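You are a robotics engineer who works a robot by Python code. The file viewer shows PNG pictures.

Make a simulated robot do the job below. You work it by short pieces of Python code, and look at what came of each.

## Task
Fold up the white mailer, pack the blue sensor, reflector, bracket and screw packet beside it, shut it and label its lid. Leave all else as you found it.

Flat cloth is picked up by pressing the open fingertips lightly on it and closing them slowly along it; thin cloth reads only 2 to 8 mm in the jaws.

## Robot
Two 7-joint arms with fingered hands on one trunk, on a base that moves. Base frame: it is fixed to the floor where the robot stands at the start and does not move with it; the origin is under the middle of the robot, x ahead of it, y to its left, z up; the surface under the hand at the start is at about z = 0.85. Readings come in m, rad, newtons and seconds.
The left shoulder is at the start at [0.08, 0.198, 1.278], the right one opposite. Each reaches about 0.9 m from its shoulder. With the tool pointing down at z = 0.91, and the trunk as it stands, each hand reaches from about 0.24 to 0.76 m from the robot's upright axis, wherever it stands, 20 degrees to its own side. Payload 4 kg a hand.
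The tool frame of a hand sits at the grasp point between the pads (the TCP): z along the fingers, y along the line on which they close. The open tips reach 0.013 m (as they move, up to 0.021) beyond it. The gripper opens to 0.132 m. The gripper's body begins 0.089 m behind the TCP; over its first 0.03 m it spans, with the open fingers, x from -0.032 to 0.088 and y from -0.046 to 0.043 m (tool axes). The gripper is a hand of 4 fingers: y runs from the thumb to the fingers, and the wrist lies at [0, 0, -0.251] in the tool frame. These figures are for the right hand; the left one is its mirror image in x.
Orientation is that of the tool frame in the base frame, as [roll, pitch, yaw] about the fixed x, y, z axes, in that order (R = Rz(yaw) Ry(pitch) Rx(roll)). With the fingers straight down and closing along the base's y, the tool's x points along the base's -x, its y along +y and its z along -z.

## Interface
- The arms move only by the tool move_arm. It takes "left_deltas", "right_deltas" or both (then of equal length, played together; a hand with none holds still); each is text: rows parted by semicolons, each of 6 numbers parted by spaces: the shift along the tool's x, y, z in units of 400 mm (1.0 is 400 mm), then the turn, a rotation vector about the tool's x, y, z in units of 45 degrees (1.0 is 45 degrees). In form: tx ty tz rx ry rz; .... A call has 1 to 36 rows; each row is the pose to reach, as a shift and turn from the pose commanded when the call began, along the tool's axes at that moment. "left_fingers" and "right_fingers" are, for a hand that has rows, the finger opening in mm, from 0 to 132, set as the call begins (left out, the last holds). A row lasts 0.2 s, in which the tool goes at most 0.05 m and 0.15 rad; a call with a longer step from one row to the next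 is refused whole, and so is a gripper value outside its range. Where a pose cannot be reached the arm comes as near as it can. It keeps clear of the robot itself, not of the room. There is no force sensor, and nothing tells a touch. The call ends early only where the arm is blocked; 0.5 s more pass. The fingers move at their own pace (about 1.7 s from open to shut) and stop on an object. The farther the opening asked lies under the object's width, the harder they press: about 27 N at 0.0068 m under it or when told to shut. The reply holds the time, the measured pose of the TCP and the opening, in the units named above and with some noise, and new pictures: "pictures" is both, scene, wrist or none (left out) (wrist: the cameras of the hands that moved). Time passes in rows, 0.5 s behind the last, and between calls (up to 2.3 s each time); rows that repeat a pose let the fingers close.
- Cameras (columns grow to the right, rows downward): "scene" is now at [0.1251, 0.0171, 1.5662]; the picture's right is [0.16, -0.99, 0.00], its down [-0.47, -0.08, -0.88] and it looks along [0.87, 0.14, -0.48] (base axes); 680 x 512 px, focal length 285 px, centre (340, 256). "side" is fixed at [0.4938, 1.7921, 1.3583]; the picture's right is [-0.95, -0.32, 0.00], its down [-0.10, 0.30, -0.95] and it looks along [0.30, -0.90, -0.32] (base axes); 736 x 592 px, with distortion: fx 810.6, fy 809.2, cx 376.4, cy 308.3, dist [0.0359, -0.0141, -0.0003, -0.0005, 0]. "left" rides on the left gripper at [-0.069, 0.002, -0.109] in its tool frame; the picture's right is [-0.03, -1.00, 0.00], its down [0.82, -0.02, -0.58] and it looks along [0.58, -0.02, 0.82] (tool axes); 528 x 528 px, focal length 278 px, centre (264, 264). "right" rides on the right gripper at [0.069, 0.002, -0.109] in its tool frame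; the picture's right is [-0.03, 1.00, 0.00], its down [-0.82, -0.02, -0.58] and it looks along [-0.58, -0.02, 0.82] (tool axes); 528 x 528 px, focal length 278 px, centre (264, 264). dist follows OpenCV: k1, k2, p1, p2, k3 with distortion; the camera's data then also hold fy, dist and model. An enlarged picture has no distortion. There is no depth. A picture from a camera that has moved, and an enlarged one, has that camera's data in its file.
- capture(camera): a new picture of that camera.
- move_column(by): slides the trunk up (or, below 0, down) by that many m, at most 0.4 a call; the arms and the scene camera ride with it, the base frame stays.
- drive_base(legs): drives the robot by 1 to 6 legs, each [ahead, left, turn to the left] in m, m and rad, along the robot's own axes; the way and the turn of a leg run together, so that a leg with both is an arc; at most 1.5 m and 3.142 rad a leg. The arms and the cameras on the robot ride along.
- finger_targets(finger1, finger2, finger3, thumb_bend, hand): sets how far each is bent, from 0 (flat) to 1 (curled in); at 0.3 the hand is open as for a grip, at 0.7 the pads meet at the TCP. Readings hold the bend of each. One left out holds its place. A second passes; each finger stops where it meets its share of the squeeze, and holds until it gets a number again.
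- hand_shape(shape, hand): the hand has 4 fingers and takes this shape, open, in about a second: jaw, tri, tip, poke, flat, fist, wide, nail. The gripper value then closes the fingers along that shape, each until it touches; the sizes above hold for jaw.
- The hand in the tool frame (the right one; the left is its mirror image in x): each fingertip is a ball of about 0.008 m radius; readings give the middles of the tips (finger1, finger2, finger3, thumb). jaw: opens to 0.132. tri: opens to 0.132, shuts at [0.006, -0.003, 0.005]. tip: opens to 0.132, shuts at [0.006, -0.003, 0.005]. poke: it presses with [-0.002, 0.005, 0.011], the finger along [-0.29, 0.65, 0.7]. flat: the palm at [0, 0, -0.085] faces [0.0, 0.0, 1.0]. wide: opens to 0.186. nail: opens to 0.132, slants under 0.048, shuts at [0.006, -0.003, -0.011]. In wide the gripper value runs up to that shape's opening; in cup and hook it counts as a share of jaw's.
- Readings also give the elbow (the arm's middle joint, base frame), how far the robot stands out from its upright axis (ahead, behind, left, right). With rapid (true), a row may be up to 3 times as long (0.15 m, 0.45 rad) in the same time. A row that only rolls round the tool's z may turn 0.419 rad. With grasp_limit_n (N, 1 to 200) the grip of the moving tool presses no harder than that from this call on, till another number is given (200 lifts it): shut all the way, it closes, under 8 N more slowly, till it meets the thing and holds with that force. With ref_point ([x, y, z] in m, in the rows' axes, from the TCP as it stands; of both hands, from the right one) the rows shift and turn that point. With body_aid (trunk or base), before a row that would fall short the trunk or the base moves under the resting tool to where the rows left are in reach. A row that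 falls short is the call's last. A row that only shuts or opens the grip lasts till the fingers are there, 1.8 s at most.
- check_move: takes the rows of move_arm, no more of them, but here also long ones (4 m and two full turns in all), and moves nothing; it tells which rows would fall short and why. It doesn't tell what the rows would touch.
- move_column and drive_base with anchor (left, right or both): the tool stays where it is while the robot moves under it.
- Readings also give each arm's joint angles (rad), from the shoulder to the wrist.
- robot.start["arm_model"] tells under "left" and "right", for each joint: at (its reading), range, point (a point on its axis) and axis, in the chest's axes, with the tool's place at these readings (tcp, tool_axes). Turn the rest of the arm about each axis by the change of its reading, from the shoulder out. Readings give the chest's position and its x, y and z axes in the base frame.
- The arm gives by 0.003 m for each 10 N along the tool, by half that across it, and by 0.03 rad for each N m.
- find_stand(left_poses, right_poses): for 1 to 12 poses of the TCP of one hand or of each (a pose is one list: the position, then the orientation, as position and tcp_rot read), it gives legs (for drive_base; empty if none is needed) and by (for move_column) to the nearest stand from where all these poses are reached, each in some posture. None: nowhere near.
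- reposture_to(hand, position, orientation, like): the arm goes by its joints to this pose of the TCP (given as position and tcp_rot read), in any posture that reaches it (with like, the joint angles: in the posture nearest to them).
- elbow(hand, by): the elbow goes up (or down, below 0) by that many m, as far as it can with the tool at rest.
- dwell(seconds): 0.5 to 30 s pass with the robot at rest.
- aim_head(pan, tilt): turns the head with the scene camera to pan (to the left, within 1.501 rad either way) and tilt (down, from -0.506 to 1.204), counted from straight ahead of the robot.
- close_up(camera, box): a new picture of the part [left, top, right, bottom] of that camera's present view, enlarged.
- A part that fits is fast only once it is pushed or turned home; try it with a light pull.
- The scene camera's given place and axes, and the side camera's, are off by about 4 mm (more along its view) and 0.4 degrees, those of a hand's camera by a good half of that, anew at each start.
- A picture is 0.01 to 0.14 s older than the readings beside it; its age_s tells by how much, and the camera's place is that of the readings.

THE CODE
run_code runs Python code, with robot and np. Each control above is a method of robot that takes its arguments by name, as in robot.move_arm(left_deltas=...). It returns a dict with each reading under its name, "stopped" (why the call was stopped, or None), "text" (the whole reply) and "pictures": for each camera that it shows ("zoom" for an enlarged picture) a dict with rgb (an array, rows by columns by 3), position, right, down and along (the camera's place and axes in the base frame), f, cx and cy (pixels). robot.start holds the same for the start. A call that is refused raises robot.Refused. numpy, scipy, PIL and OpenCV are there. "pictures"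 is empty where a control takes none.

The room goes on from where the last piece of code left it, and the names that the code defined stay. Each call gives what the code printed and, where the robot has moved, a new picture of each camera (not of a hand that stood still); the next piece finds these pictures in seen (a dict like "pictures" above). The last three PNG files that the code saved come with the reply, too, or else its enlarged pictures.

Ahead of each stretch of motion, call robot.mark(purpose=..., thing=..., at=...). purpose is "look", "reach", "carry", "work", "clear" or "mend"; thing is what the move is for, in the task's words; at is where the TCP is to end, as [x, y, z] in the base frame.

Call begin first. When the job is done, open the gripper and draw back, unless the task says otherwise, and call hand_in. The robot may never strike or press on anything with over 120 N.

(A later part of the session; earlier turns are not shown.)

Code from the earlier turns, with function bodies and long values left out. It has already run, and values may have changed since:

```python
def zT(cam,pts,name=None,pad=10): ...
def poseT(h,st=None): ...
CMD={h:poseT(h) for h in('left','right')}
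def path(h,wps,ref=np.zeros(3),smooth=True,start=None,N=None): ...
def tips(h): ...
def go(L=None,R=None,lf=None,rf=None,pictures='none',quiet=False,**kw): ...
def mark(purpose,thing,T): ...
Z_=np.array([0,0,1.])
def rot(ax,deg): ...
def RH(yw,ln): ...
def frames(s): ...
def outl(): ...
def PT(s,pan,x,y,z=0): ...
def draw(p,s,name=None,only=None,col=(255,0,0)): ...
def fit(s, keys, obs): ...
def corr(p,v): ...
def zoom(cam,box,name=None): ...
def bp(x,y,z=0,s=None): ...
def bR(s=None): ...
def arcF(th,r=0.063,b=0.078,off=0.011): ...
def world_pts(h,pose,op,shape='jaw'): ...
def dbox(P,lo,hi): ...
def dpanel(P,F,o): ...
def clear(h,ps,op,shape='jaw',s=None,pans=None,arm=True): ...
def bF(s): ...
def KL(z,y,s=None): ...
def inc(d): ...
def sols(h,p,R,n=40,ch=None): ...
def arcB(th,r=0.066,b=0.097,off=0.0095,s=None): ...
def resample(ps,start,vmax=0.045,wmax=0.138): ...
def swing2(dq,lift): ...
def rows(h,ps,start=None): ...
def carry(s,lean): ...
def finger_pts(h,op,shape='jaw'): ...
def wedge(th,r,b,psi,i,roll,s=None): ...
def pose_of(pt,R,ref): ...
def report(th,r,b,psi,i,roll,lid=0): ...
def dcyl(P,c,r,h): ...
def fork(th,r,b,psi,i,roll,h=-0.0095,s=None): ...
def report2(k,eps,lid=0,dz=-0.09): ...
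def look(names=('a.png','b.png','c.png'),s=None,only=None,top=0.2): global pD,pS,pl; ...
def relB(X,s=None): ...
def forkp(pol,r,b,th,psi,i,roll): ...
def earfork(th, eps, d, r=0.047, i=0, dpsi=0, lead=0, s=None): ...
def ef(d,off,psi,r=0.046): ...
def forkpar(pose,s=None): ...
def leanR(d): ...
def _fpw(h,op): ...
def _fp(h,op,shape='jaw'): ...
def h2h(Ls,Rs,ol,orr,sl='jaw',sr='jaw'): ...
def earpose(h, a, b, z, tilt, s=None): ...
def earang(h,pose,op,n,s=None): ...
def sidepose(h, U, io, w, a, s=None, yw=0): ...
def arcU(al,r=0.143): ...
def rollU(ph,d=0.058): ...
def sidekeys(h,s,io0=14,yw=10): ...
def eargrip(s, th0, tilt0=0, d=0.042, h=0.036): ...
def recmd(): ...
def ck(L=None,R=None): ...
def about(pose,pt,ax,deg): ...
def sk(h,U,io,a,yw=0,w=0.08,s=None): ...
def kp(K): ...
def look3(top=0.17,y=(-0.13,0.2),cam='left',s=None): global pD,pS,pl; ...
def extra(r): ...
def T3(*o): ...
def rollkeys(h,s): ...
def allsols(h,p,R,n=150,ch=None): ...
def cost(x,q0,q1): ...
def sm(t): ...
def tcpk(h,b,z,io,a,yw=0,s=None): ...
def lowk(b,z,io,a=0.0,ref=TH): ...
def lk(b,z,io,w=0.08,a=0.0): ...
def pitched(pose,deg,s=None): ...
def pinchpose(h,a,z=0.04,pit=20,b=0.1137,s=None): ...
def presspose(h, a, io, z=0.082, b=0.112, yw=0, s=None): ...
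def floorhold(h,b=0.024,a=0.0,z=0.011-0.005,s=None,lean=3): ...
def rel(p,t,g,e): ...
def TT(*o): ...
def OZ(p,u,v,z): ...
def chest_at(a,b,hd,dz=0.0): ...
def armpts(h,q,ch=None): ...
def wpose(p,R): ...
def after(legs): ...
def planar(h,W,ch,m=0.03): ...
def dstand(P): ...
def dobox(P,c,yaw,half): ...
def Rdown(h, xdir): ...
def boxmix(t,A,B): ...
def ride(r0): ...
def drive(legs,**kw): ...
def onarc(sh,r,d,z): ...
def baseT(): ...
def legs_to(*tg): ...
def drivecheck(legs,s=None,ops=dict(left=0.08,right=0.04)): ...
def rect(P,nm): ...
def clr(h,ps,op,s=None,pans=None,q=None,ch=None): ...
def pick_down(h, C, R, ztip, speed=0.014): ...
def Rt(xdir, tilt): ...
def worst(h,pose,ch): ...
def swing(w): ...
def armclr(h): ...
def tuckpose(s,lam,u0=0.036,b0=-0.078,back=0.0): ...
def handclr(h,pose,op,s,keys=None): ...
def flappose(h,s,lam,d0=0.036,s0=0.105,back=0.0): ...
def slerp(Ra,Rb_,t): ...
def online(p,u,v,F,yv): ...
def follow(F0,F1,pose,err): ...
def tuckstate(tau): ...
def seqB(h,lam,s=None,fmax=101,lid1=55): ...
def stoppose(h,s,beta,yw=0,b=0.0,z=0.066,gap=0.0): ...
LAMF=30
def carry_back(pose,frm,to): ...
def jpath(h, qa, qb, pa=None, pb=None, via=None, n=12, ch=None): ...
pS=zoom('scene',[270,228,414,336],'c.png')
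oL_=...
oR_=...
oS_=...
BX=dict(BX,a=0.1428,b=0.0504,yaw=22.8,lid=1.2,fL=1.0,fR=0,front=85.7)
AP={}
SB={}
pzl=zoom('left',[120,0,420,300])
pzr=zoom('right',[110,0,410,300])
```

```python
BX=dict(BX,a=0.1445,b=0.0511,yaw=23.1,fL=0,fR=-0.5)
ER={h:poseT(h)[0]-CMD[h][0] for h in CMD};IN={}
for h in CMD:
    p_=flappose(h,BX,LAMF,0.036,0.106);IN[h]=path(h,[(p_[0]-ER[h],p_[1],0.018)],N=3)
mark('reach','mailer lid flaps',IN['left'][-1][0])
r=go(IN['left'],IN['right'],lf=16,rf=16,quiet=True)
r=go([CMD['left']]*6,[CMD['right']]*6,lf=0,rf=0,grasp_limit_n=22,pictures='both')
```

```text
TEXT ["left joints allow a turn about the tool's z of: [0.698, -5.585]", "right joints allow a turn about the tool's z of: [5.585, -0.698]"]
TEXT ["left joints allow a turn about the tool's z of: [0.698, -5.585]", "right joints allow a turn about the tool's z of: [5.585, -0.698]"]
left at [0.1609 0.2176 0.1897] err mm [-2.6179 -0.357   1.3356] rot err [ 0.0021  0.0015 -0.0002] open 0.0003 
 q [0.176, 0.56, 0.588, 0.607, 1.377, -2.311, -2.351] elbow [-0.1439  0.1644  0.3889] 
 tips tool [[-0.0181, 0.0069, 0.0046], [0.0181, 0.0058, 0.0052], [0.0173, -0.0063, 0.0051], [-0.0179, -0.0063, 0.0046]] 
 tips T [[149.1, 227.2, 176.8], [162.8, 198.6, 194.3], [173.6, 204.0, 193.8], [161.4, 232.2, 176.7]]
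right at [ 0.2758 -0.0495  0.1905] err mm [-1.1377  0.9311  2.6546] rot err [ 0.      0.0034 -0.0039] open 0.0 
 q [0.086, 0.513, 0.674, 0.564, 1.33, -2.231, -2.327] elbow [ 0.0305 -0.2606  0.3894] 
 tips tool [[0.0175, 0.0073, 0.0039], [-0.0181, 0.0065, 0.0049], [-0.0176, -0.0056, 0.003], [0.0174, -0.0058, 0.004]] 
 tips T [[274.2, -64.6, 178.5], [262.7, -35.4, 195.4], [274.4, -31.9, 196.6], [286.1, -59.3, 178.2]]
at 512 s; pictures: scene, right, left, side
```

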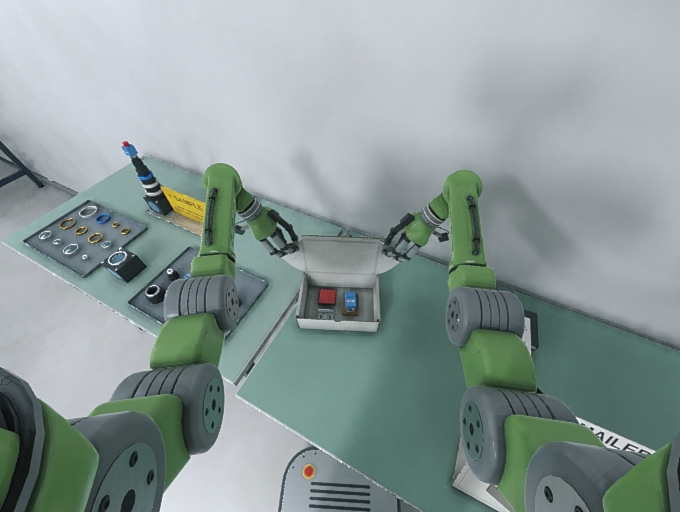

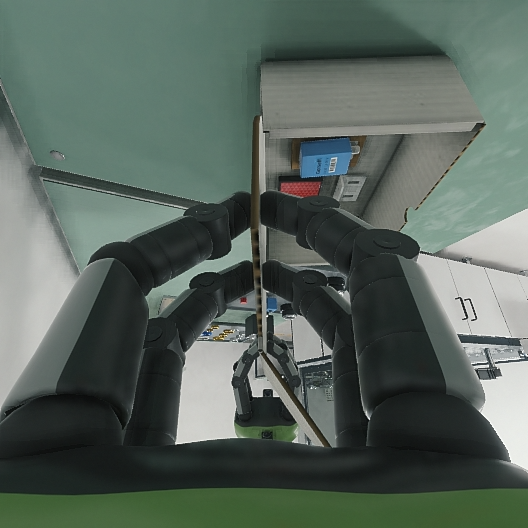

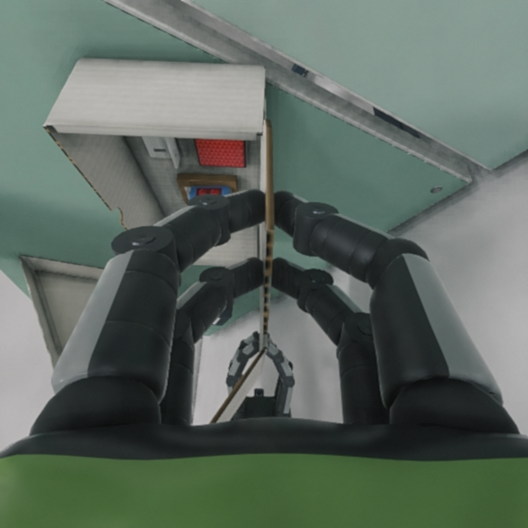

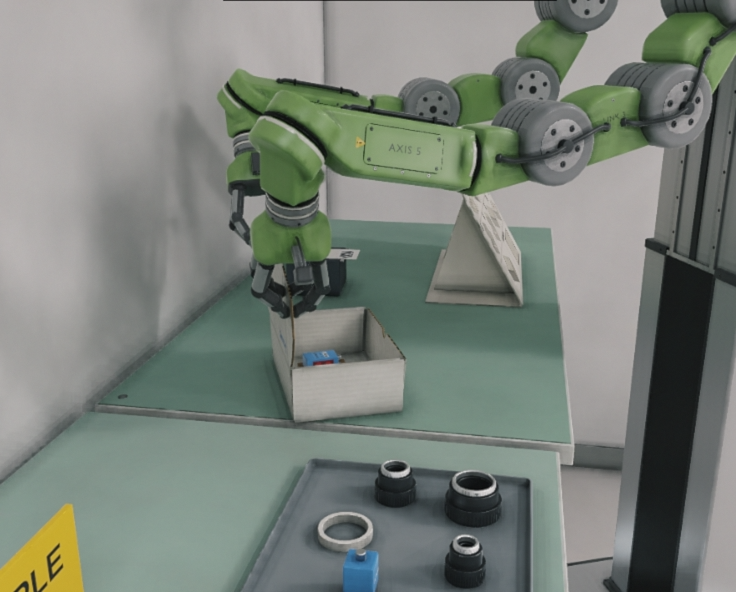

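```python
SF0=dict(BX);CF0={h:CMD[h] for h in CMD};EF={h:poseT(h)[0]-CMD[h][0] for h in CMD};FK={'left':'fL','right':'fR'}
def flapcmd(h,f,lid=None,rho=None,shift=(0,0,0),press=0.0):
    s=dict(SF0,fL=SF0['fL']+f,fR=SF0['fR']+f,lid=SF0['lid'] if lid is None else lid);F1=frames(s)[FK[h]]
    p,R=follow(frames(SF0)[FK[h]],F1,CF0[h],EF[h]);rho=7*min(f,100)/100 if rho is None else rho
    tipc=p+R[:,2]*0.005;best=None
    for sg in(1,-1):
        R2=rot(R[:,0],sg*rho)@R
        if R2[:,2]@F1[:3,2]>=-1e-9:best=R2
    return tipc-best[:,2]*0.005+np.array(shift)-frames(s)['lid'][:3,0]*press,best
TW={h:[flapcmd(h,f) for f in np.linspace(0,56,9)[1:]] for h in CMD}
ck(TW['left'],TW['right'])
mark('work','mailer lid flaps',TW['left'][-1][0])
r=go(TW['left'],TW['right'],pictures='both')
pS=zoom('scene',[270,228,414,336]);draw(pS,dict(BX,fL=50,fR=50),'a.png',['lid','fL','fR','front'])
```

```text
8 rows: every row is in reach
TEXT ["left joints allow a turn about the tool's z of: [1.571, -4.712]", "right joints allow a turn about the tool's z of: [4.712, -1.571]"]
left at [0.1351 0.1872 0.191 ] err mm [-4.3553 -0.7986  2.205 ] rot err [0.0062 0.0037 0.0051] open 0.0003 
 q [0.094, -0.105, 0.984, 1.107, 1.019, -1.974, -1.538] elbow [-0.2412  0.089   0.3218] 
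 tips tool [[-0.0182, 0.006, 0.0038], [0.0178, 0.0067, 0.0051], [0.0173, -0.0063, 0.0051], [-0.0179, -0.0063, 0.0046]] 
 tips T [[119.9, 183.7, 179.2], [151.3, 177.1, 195.6], [153.7, 189.8, 194.6], [123.2, 195.5, 177.9]]
right at [ 0.2368 -0.05    0.1928] err mm [-4.3134 -1.9322  4.548 ] rot err [-0.0081 -0.0054 -0.0086] open 0.0006 
 q [-0.026, -0.15, 1.075, 1.04, 0.934, -1.897, -1.485] elbow [-0.085  -0.2861  0.3291] 
 tips tool [[0.0178, 0.0061, 0.004], [-0.0181, 0.0065, 0.0049], [-0.0176, -0.0056, 0.003], [0.0174, -0.0058, 0.004]] 
 tips T [[224.0, -58.2, 181.0], [240.8, -31.3, 197.7], [250.6, -38.7, 198.4], [234.4, -64.0, 180.5]]
at 514 s; pictures: scene, right, left, side, a.png
```

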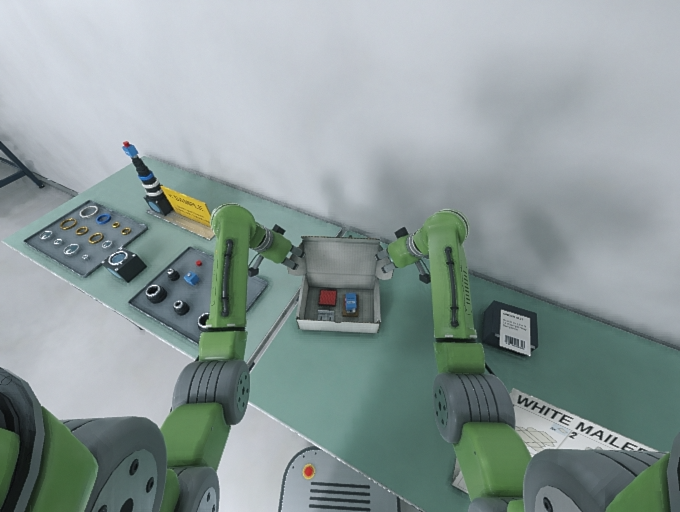

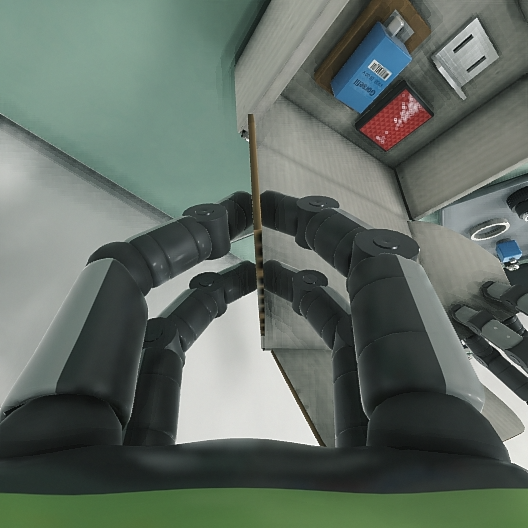

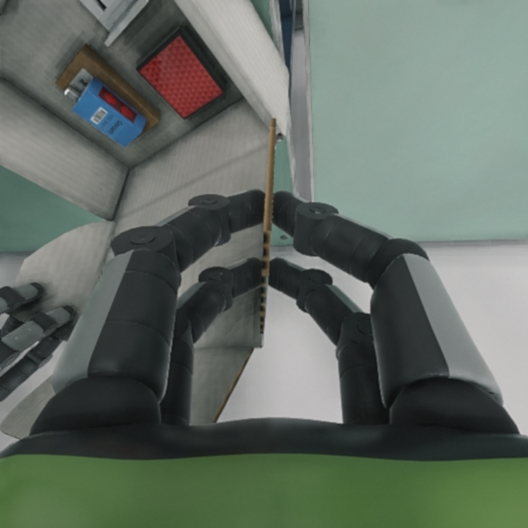

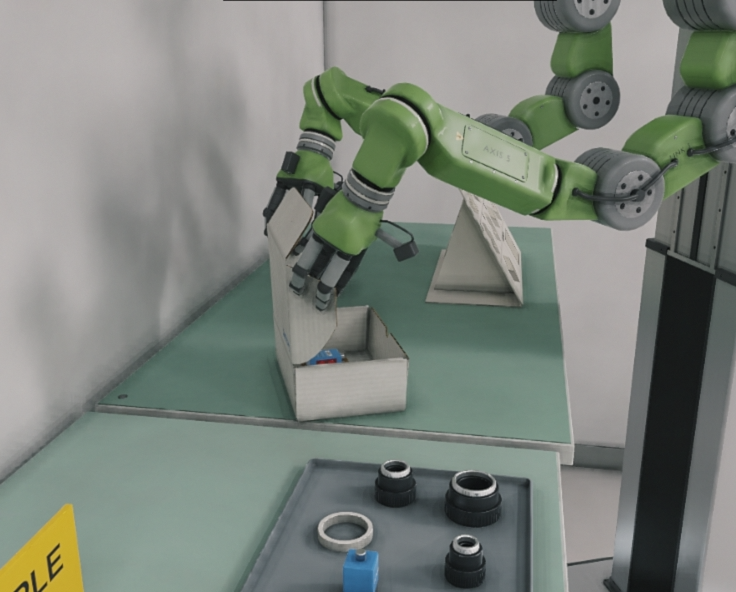

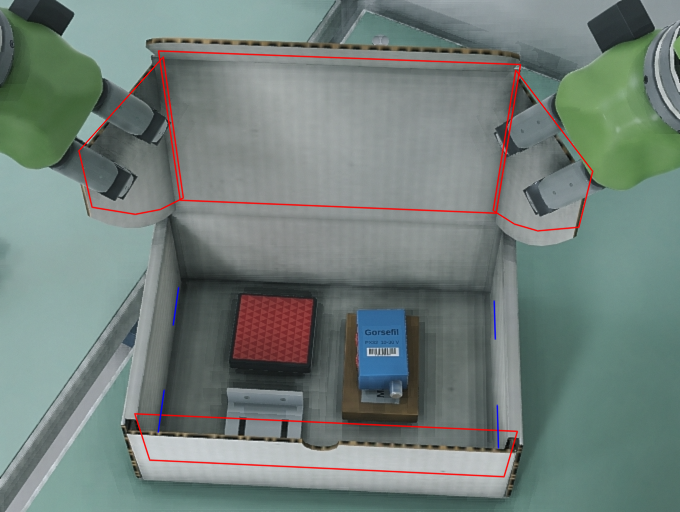

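```python
PR={'left':0.0015,'right':0.0028}
TW={h:[flapcmd(h,f,press=PR[h]*min(1,(f-56)/14)) for f in np.linspace(56,96,7)[1:]] for h in CMD}
h2h(TW['left'],TW['right'],0.003,0.003)
mark('work','mailer lid flaps',TW['left'][-1][0])
r=go(TW['left'],TW['right'],pictures='both')
pS=zoom('scene',[270,228,414,336],'a.png')
pD=zT('side',[bp(-0.1,0,0.28),bp(0.14,0.15,0.28),bp(-0.1,0.15,0),bp(0.14,0.15,0)],'b.png')
```

```text
hand to hand 95 @ 5
TEXT ["left joints allow a turn about the tool's z of: [2.269, -3.84]", "right joints allow a turn about the tool's z of: [3.84, -2.269]"]
left at [0.1363 0.1601 0.1903] err mm [-7.444  -0.297   2.9347] rot err [ 0.005  -0.0033  0.0074] open 0.0003 
 q [-0.141, -0.281, 1.054, 1.237, 0.545, -1.791, -0.794] elbow [-0.2658  0.0497  0.3084] 
 tips tool [[-0.0182, 0.0066, 0.0036], [0.0178, 0.0067, 0.0051], [0.0173, -0.0063, 0.0051], [-0.0179, -0.0063, 0.0046]] 
 tips T [[127.1, 146.9, 178.9], [155.2, 162.4, 195.3], [149.1, 173.8, 193.8], [122.2, 158.7, 176.9]]
right at [ 0.2218 -0.031   0.1907] err mm [-2.9229 -3.3207  5.1759] rot err [ 0.     -0.0066 -0.0065] open 0.0007 
 q [-0.255, -0.272, 1.129, 1.114, 0.469, -1.738, -0.721] elbow [-0.1217 -0.2761  0.3246] 
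 tips tool [[0.0171, 0.0074, 0.0047], [-0.0181, 0.0065, 0.0049], [-0.0176, -0.0056, 0.003], [0.0174, -0.0058, 0.004]] 
 tips T [[207.1, -27.4, 178.9], [236.7, -19.1, 196.1], [239.7, -30.9, 196.3], [211.1, -39.9, 178.1]]
at 515 s; pictures: scene, right, left, side, a.png, b.png
```

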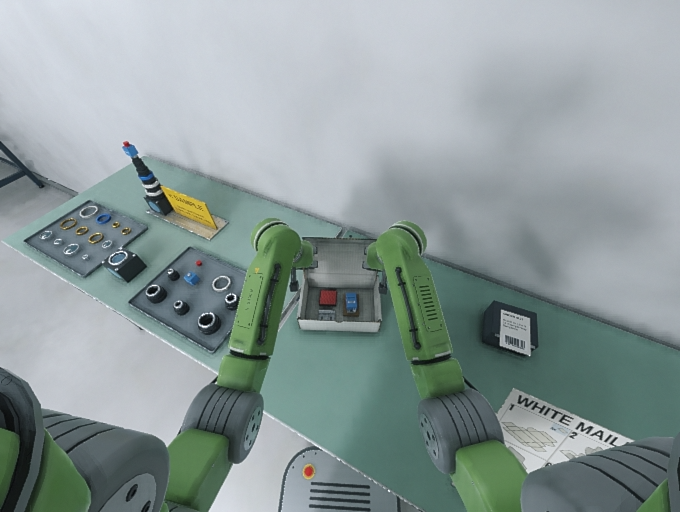

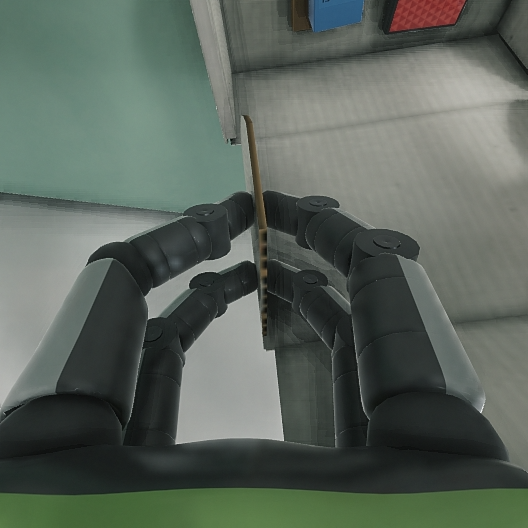

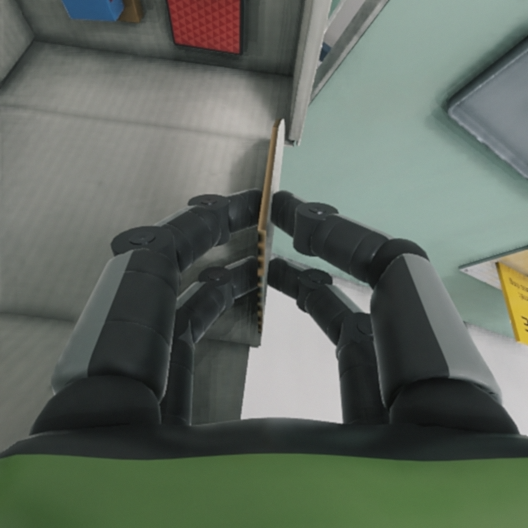

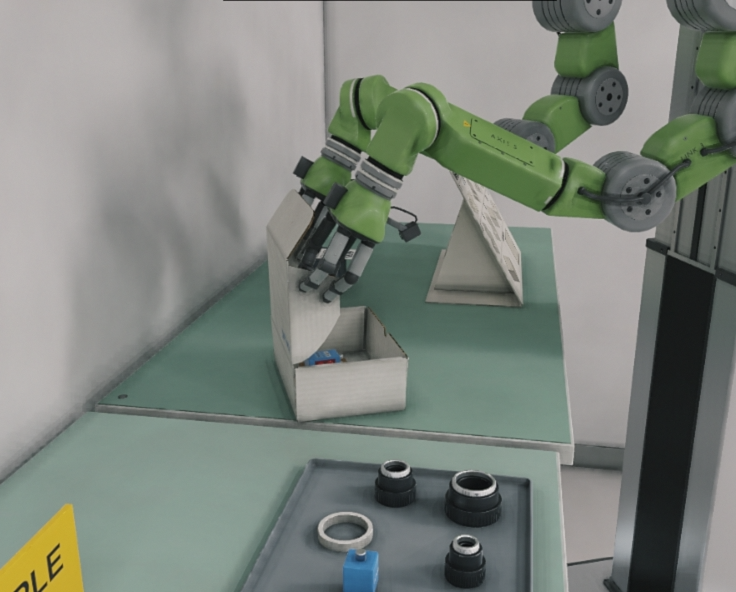

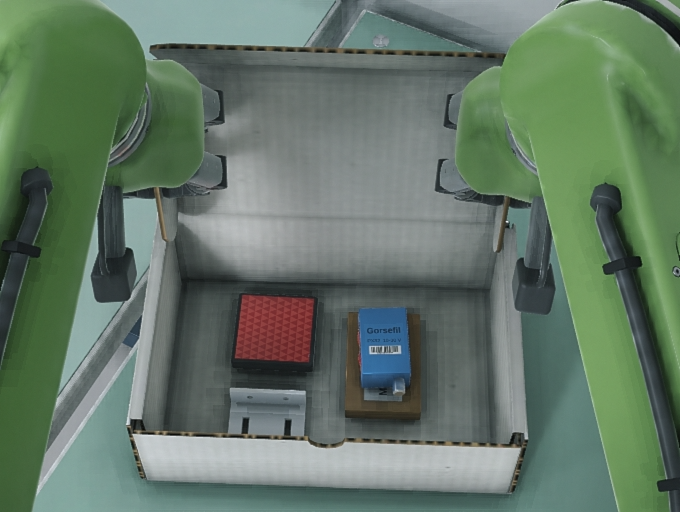

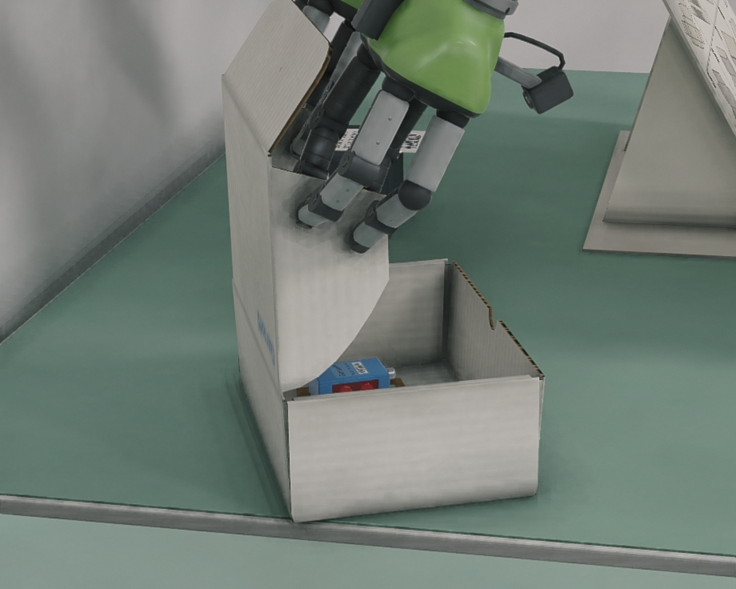

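```python
pzl=zoom('left',[150,0,410,260],'a.png');pzr=zoom('right',[120,0,380,260],'b.png')
for h in CMD:print(h,relB(tips(h)).round(4).tolist())
```

```text
left [[0.0216, 0.095, 0.1789], [0.0535, 0.0982, 0.1953], [0.0524, 0.1111, 0.1938], [0.0217, 0.1078, 0.1769]]
right [[0.0268, -0.0967, 0.1789], [0.0573, -0.1007, 0.1961], [0.0554, -0.1128, 0.1963], [0.0256, -0.1099, 0.1781]]
at 515 s; pictures: a.png, b.png
```

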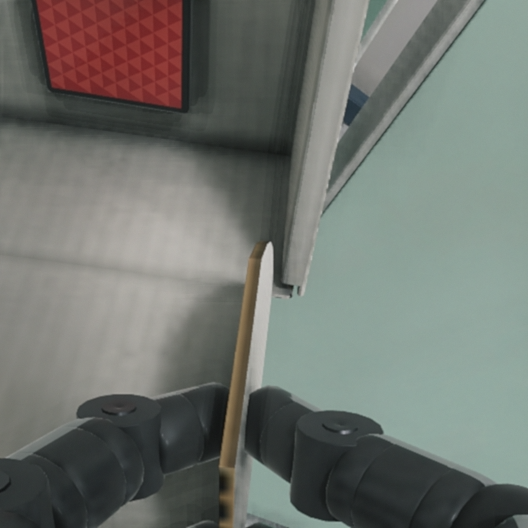

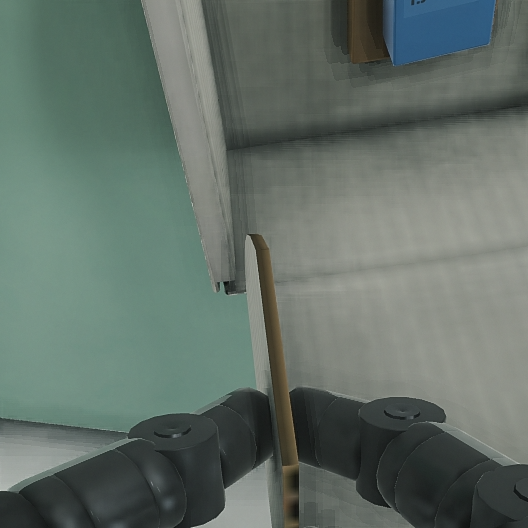

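```python
pl=r['pictures']['left'];pr=r['pictures']['right']
ob=[(pzl,284,285,'iL',0.0,-0.074,0),(pzl,303,294,'oL',0.079,-0.078,0),(pzl,256,257,'fL',0.07,-0.062,0),(pzl,227,468,'fL',0.07,-0.118,0),(pzl,290,156,'base',0.075,0.1087,0.0015),(pl,255,346,'lid',0.1487,0.104,0),
(pzr,233,281,'iR',0.0,0.074,0),(pzr,217,291,'oR',0.079,0.078,0),(pzr,262,248,'fR',0.07,0.062,0),(pzr,291,465,'fR',0.07,0.118,0),(pzr,228,150,'base',0.075,-0.1087,0.0015),(pr,270,349,'lid',0.1487,-0.104,0)]
print(PT(BX,'iL',0,-0.074,0),relB(PT(BX,'iL',0,-0.074,0)),relB(PT(BX,'iR',0,0.074,0)),relB(PT(BX,'oL',0.079,-0.078,0)))
S5=fit(dict(BX,fL=94,fR=94),['a','b','yaw','lid','fL','fR'],ob)
S6=fit(dict(BX,fL=94,fR=94),['a','b','yaw','lid','fL','fR','z'],ob)
draw(pzl,S5,'a.png');draw(pzr,S5,'b.png');draw(pD,S5,'c.png')
```

```text
[0.1681 0.1843 0.0803] [0.074  0.1133 0.0803] [ 0.074  -0.1119  0.0804] [0.078  0.1198 0.0805]
{'a': 0.1413, 'b': 0.0468, 'yaw': 23.6722, 'lid': -0.3181, 'fL': 91.178, 'fR': 92.7286} res mm [1.9 3.2 1.8 1.5 4.3 4.  3.  3.1 1.6 1.7 3.6 3.7]
{'a': 0.141, 'b': 0.0467, 'yaw': 23.674, 'lid': -0.2384, 'fL': 91.1759, 'fR': 92.7314, 'z': 0.002} res mm [1.9 3.2 2.  1.6 4.3 4.  3.  3.  1.7 1.7 3.6 3.6]
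at 515 s; pictures: a.png, b.png, c.png
```

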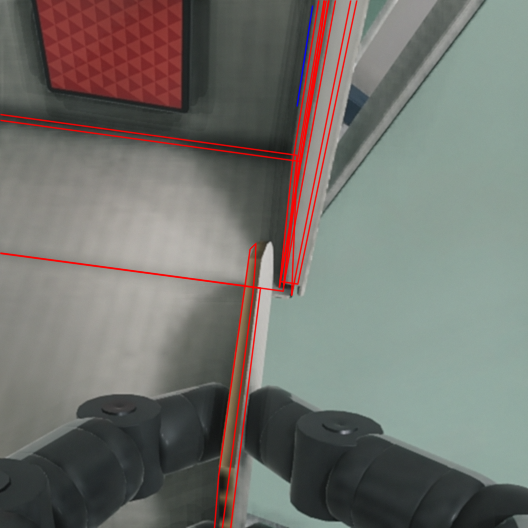

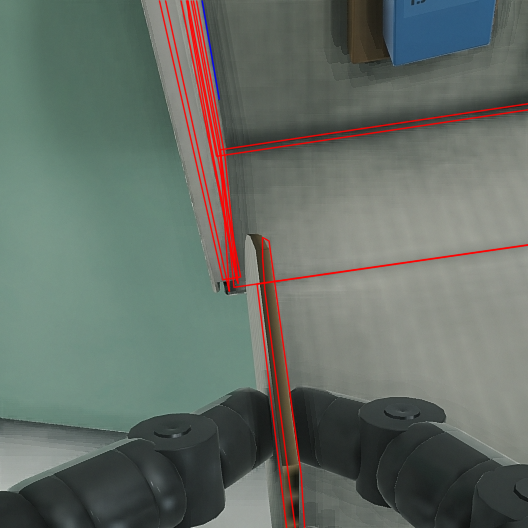

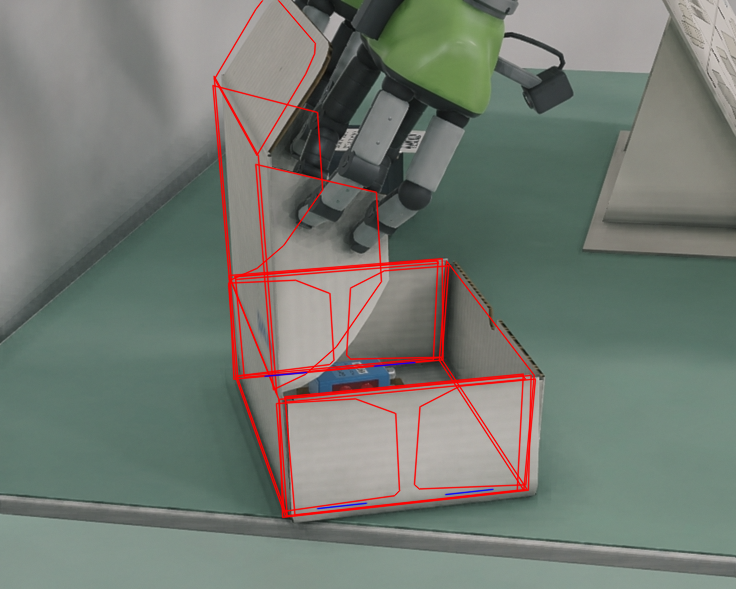

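```python
BX=dict(S5,lid=0.6,fL=93,fR=93,a=0.1405);SW0=dict(BX);CS0={h:CMD[h] for h in CMD};ES={h:poseT(h)[0]-CMD[h][0] for h in CMD}
def swingcmd(h,lid,dz=0):
    p,R=follow(frames(SW0)['lid'],frames(dict(SW0,lid=lid))['lid'],CS0[h],ES[h]);return p+Z_*dz,R
SWG={h:[swingcmd(h,l) for l in np.linspace(0.6,30,7)[1:]] for h in CMD}
ck(SWG['left'],SWG['right'])
mark('work','mailer lid',SWG['left'][-1][0])
r=go(SWG['left'],SWG['right'],pictures='both')
pD=zT('side',[bp(-0.14,0,0.26),bp(0.12,0.15,0.26),bp(-0.14,0.15,0),bp(0.12,0.15,0)],'b.png');draw(pD,dict(BX,lid=30),'c.png')
```

```text
6 rows: every row is in reach
TEXT ["left joints allow a turn about the tool's z of: [1.92, -4.014]", "right joints allow a turn about the tool's z of: [3.665, -2.269]"]
left at [0.093  0.1405 0.1586] err mm [-5.1941  0.0694  4.0244] rot err [-0.0036 -0.0009  0.002 ] open 0.0003 
 q [-0.22, -0.653, 0.73, 1.67, 0.031, -0.85, -1.0] elbow [-0.4133  0.0118  0.272 ] 
 tips tool [[-0.0182, 0.0066, 0.0036], [0.0178, 0.0067, 0.0051], [0.0173, -0.0063, 0.0051], [-0.0179, -0.0063, 0.0046]] 
 tips T [[90.5, 130.2, 142.0], [107.5, 140.9, 171.9], [102.3, 152.7, 170.0], [86.4, 142.4, 140.3]]
right at [ 0.1763 -0.0492  0.1592] err mm [-2.4935 -1.3159  5.7354] rot err [ 0.0016  0.0027 -0.0083] open 0.0008 
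 q [-0.384, -0.66, 0.834, 1.559, -0.152, -0.885, -0.757] elbow [-0.2316 -0.3674  0.2747] 
 tips tool [[0.0171, 0.0074, 0.0047], [-0.0181, 0.0065, 0.0049], [-0.0176, -0.0056, 0.003], [0.0174, -0.0058, 0.004]] 
 tips T [[168.2, -42.6, 143.1], [186.8, -39.2, 172.8], [189.9, -51.0, 172.0], [172.8, -54.9, 141.7]]
at 517 s; pictures: scene, right, left, side, b.png, c.png
```

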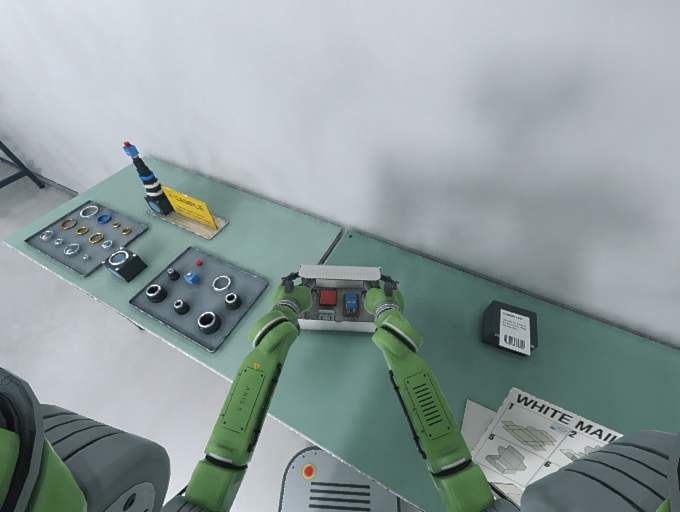

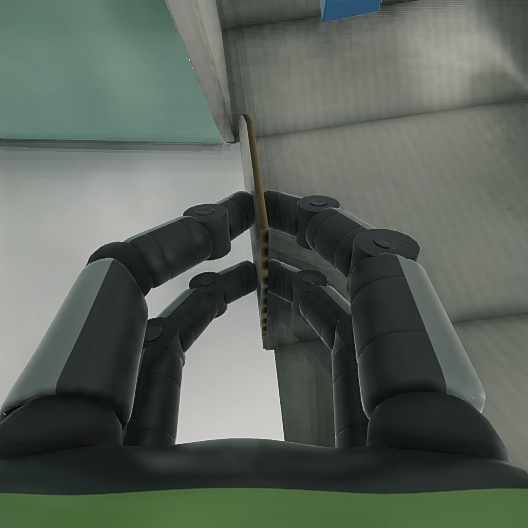

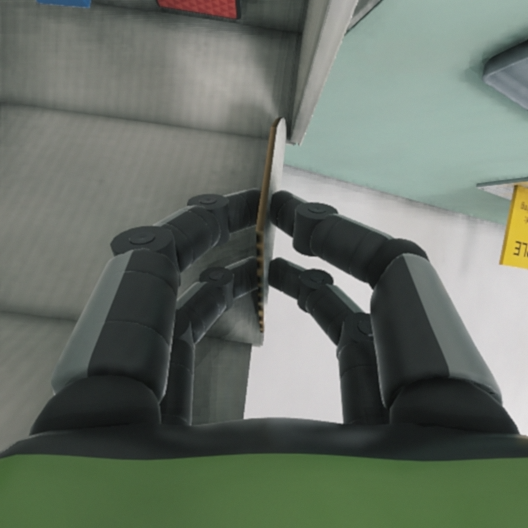

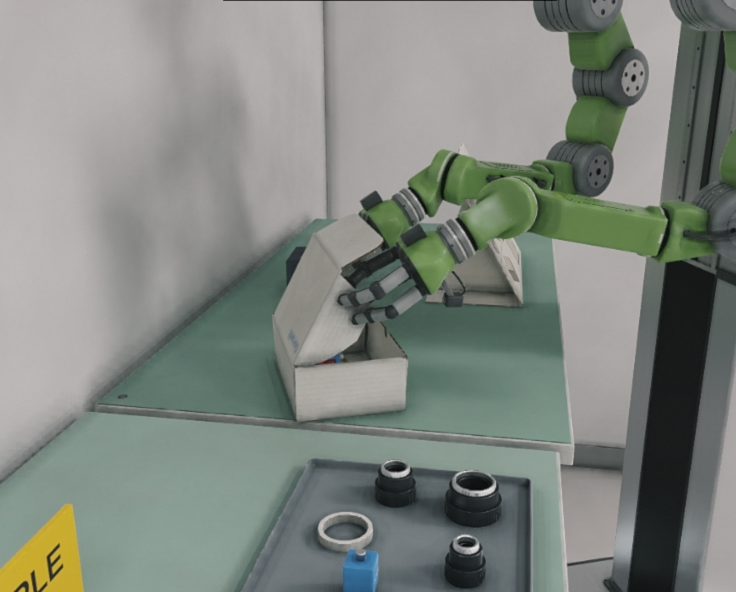

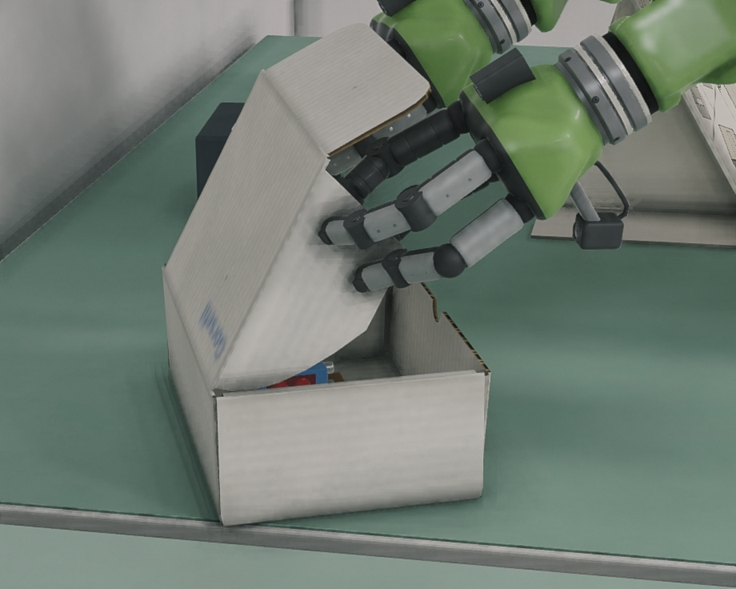

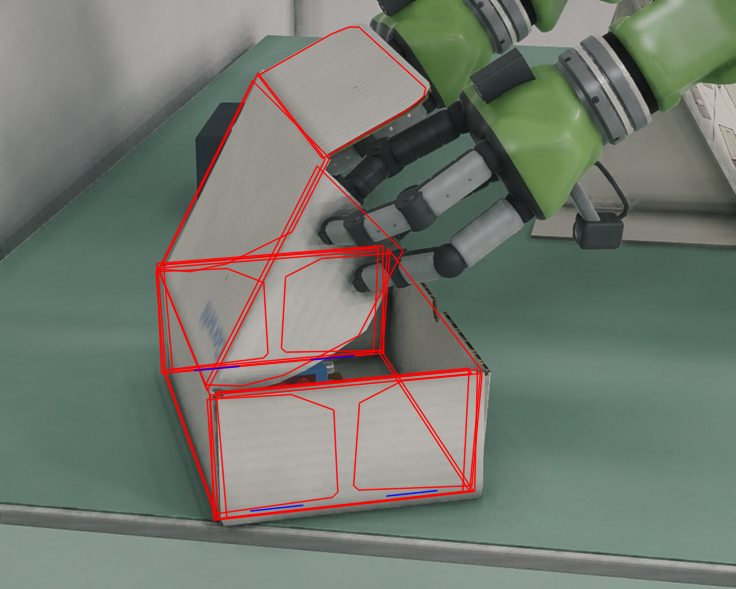

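```python
SWG={h:[swingcmd(h,l) for l in np.linspace(30,53,6)[1:]] for h in CMD}
for h in CMD:clr(h,[(p+ES[h],R) for p,R in SWG[h]],0.003,pans=['front','gL','gR','oL','oR'])
ck(SWG['left'],SWG['right'])
mark('work','mailer lid',SWG['left'][-1][0])
r=go(SWG['left'],SWG['right'],pictures='both')
pD=zT('side',[bp(-0.14,0,0.26),bp(0.12,0.15,0.26),bp(-0.14,0.15,0),bp(0.12,0.15,0)],'b.png');draw(pD,dict(BX,lid=53),'c.png')
```

```text
left 5 rows, ik err 0.0002 q2 min -0.67 end [-0.27 -0.32 -0.15  1.85 -1.71 -0.24  0.39] {'front': '19@4', 'gL': '8@4', 'oL': '9@4'}
right 5 rows, ik err 0.0002 q2 min -0.66 end [-0.48 -0.41  0.15  1.65 -1.52 -0.46  0.35] {'front': '21@4', 'gR': '9@4', 'oR': '11@4'}
5 rows: every row is in reach
TEXT ["left joints allow a turn about the tool's z of: [4.538, -2.618]", "right joints allow a turn about the tool's z of: [2.618, -4.189]"]
left at [0.0705 0.1304 0.1176] err mm [-5.9601 -0.4954  3.3838] rot err [-0.0063 -0.0028  0.0035] open 0.0003 
 q [-0.286, -0.346, -0.096, 1.833, -1.674, -0.264, 0.372] elbow [-0.4568  0.0099  0.2398] 
 tips tool [[-0.0182, 0.0066, 0.0036], [0.0184, 0.006, 0.0047], [0.0174, -0.0061, 0.004], [-0.0179, -0.0063, 0.0046]] 
 tips T [[74.5, 123.0, 99.8], [78.8, 129.0, 135.7], [73.8, 139.9, 133.6], [70.9, 135.4, 98.7]]
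right at [ 0.1525 -0.059   0.12  ] err mm [-4.1495 -1.4368  6.5193] rot err [ 0.0059 -0.0033 -0.0024] open 0.0007 
 q [-0.485, -0.424, 0.161, 1.651, -1.541, -0.478, 0.382] elbow [-0.2563 -0.4028  0.2415] 
 tips tool [[0.0171, 0.0074, 0.0047], [-0.0185, 0.0066, 0.0037], [-0.0176, -0.0056, 0.003], [0.0174, -0.0058, 0.004]] 
 tips T [[150.6, -49.7, 103.3], [155.9, -52.1, 138.4], [160.5, -63.2, 136.4], [155.8, -61.8, 101.7]]
at 518 s; pictures: scene, right, left, side, b.png, c.png
```

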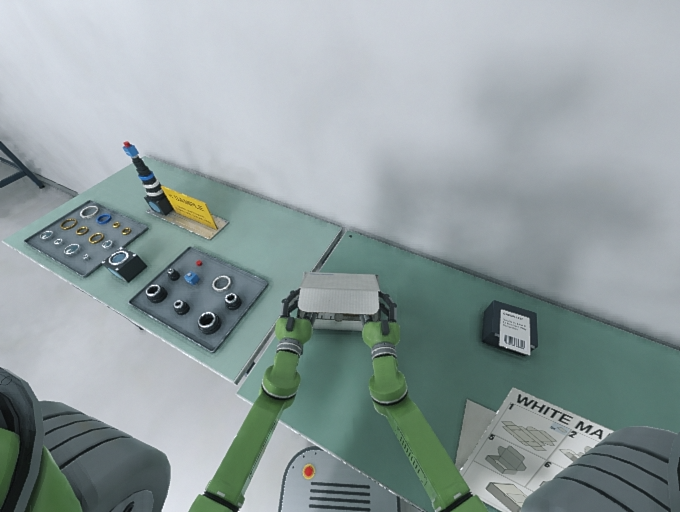

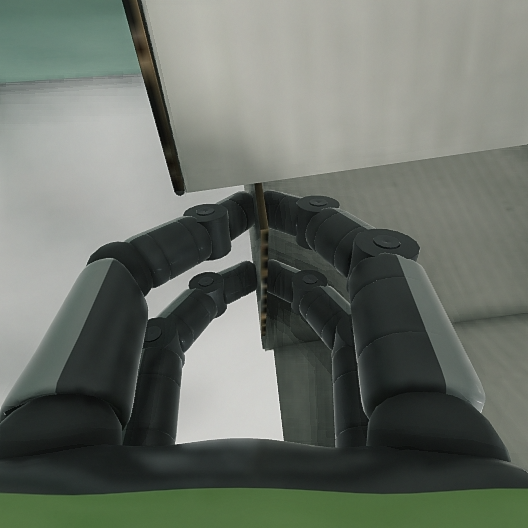

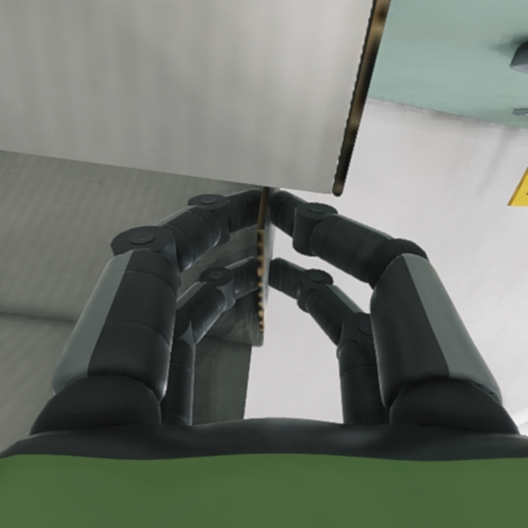

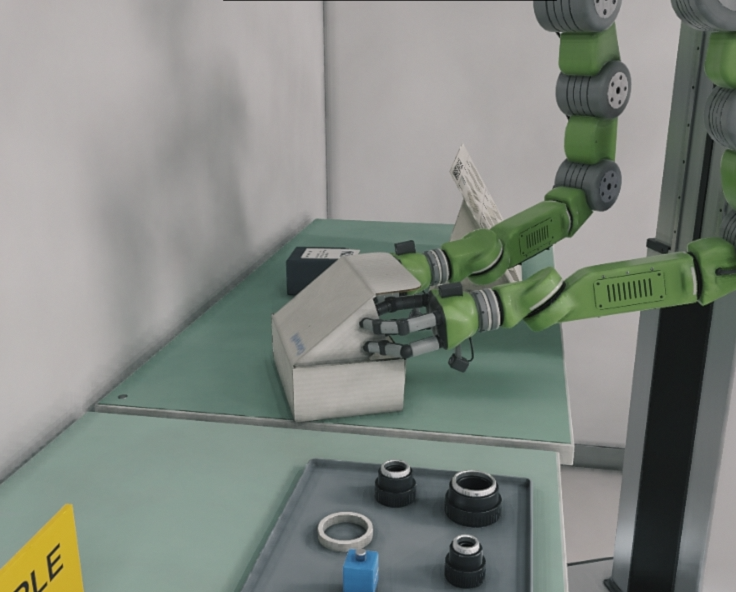

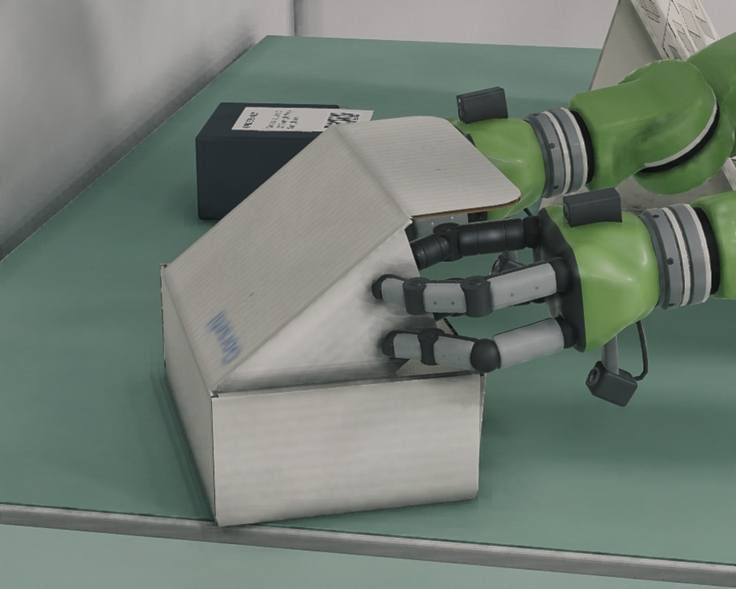

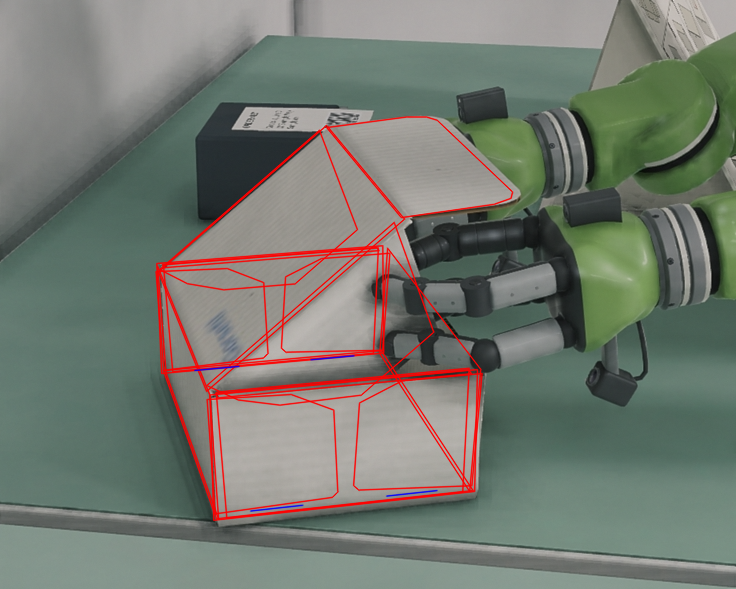

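```python
mark('clear','mailer lid flaps',CMD['left'][0]-CMD['left'][1][:,2]*0.045)
r=go([CMD['left']]*2,[CMD['right']]*2,lf=22,rf=22,pictures='both')
pD=zT('side',[bp(-0.14,0,0.26),bp(0.12,0.15,0.26),bp(-0.14,0.15,0),bp(0.12,0.15,0)],'b.png')
pS=zoom('scene',[270,248,414,356],'a.png')
```

```text
TEXT ["left joints allow a turn about the tool's z of: [4.538, -2.618]", "right joints allow a turn about the tool's z of: [2.618, -4.189]"]
left at [0.0724 0.1297 0.117 ] err mm [-4.1509 -1.2004  2.7838] rot err [-0.0035 -0.0005  0.0032] open 0.0219 
 q [-0.288, -0.34, -0.096, 1.827, -1.674, -0.265, 0.368] elbow [-0.4572  0.0082  0.2442] 
 tips tool [[-0.0177, 0.0192, 0.0045], [0.0185, 0.019, 0.0057], [0.0187, -0.0188, 0.0056], [-0.0187, -0.0182, 0.0048]] 
 tips T [[81.6, 110.9, 100.7], [86.1, 116.4, 136.2], [72.8, 151.7, 132.9], [68.7, 145.8, 96.2]]
right at [ 0.1538 -0.0582  0.1166] err mm [-2.9009 -0.6299  3.1193] rot err [ 0.0013 -0.0044 -0.0001] open 0.0215 
 q [-0.483, -0.417, 0.157, 1.644, -1.543, -0.473, 0.38] elbow [-0.2549 -0.4017  0.2424] 
 tips tool [[0.018, 0.0193, 0.0067], [-0.0186, 0.0187, 0.0065], [-0.0187, -0.0188, 0.0043], [0.0186, -0.0198, 0.0049]] 
 tips T [[148.1, -37.5, 99.9], [154.2, -39.1, 135.9], [169.0, -73.5, 132.6], [163.9, -73.1, 95.6]]
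at 520 s; pictures: scene, right, left, side, b.png, a.png
```

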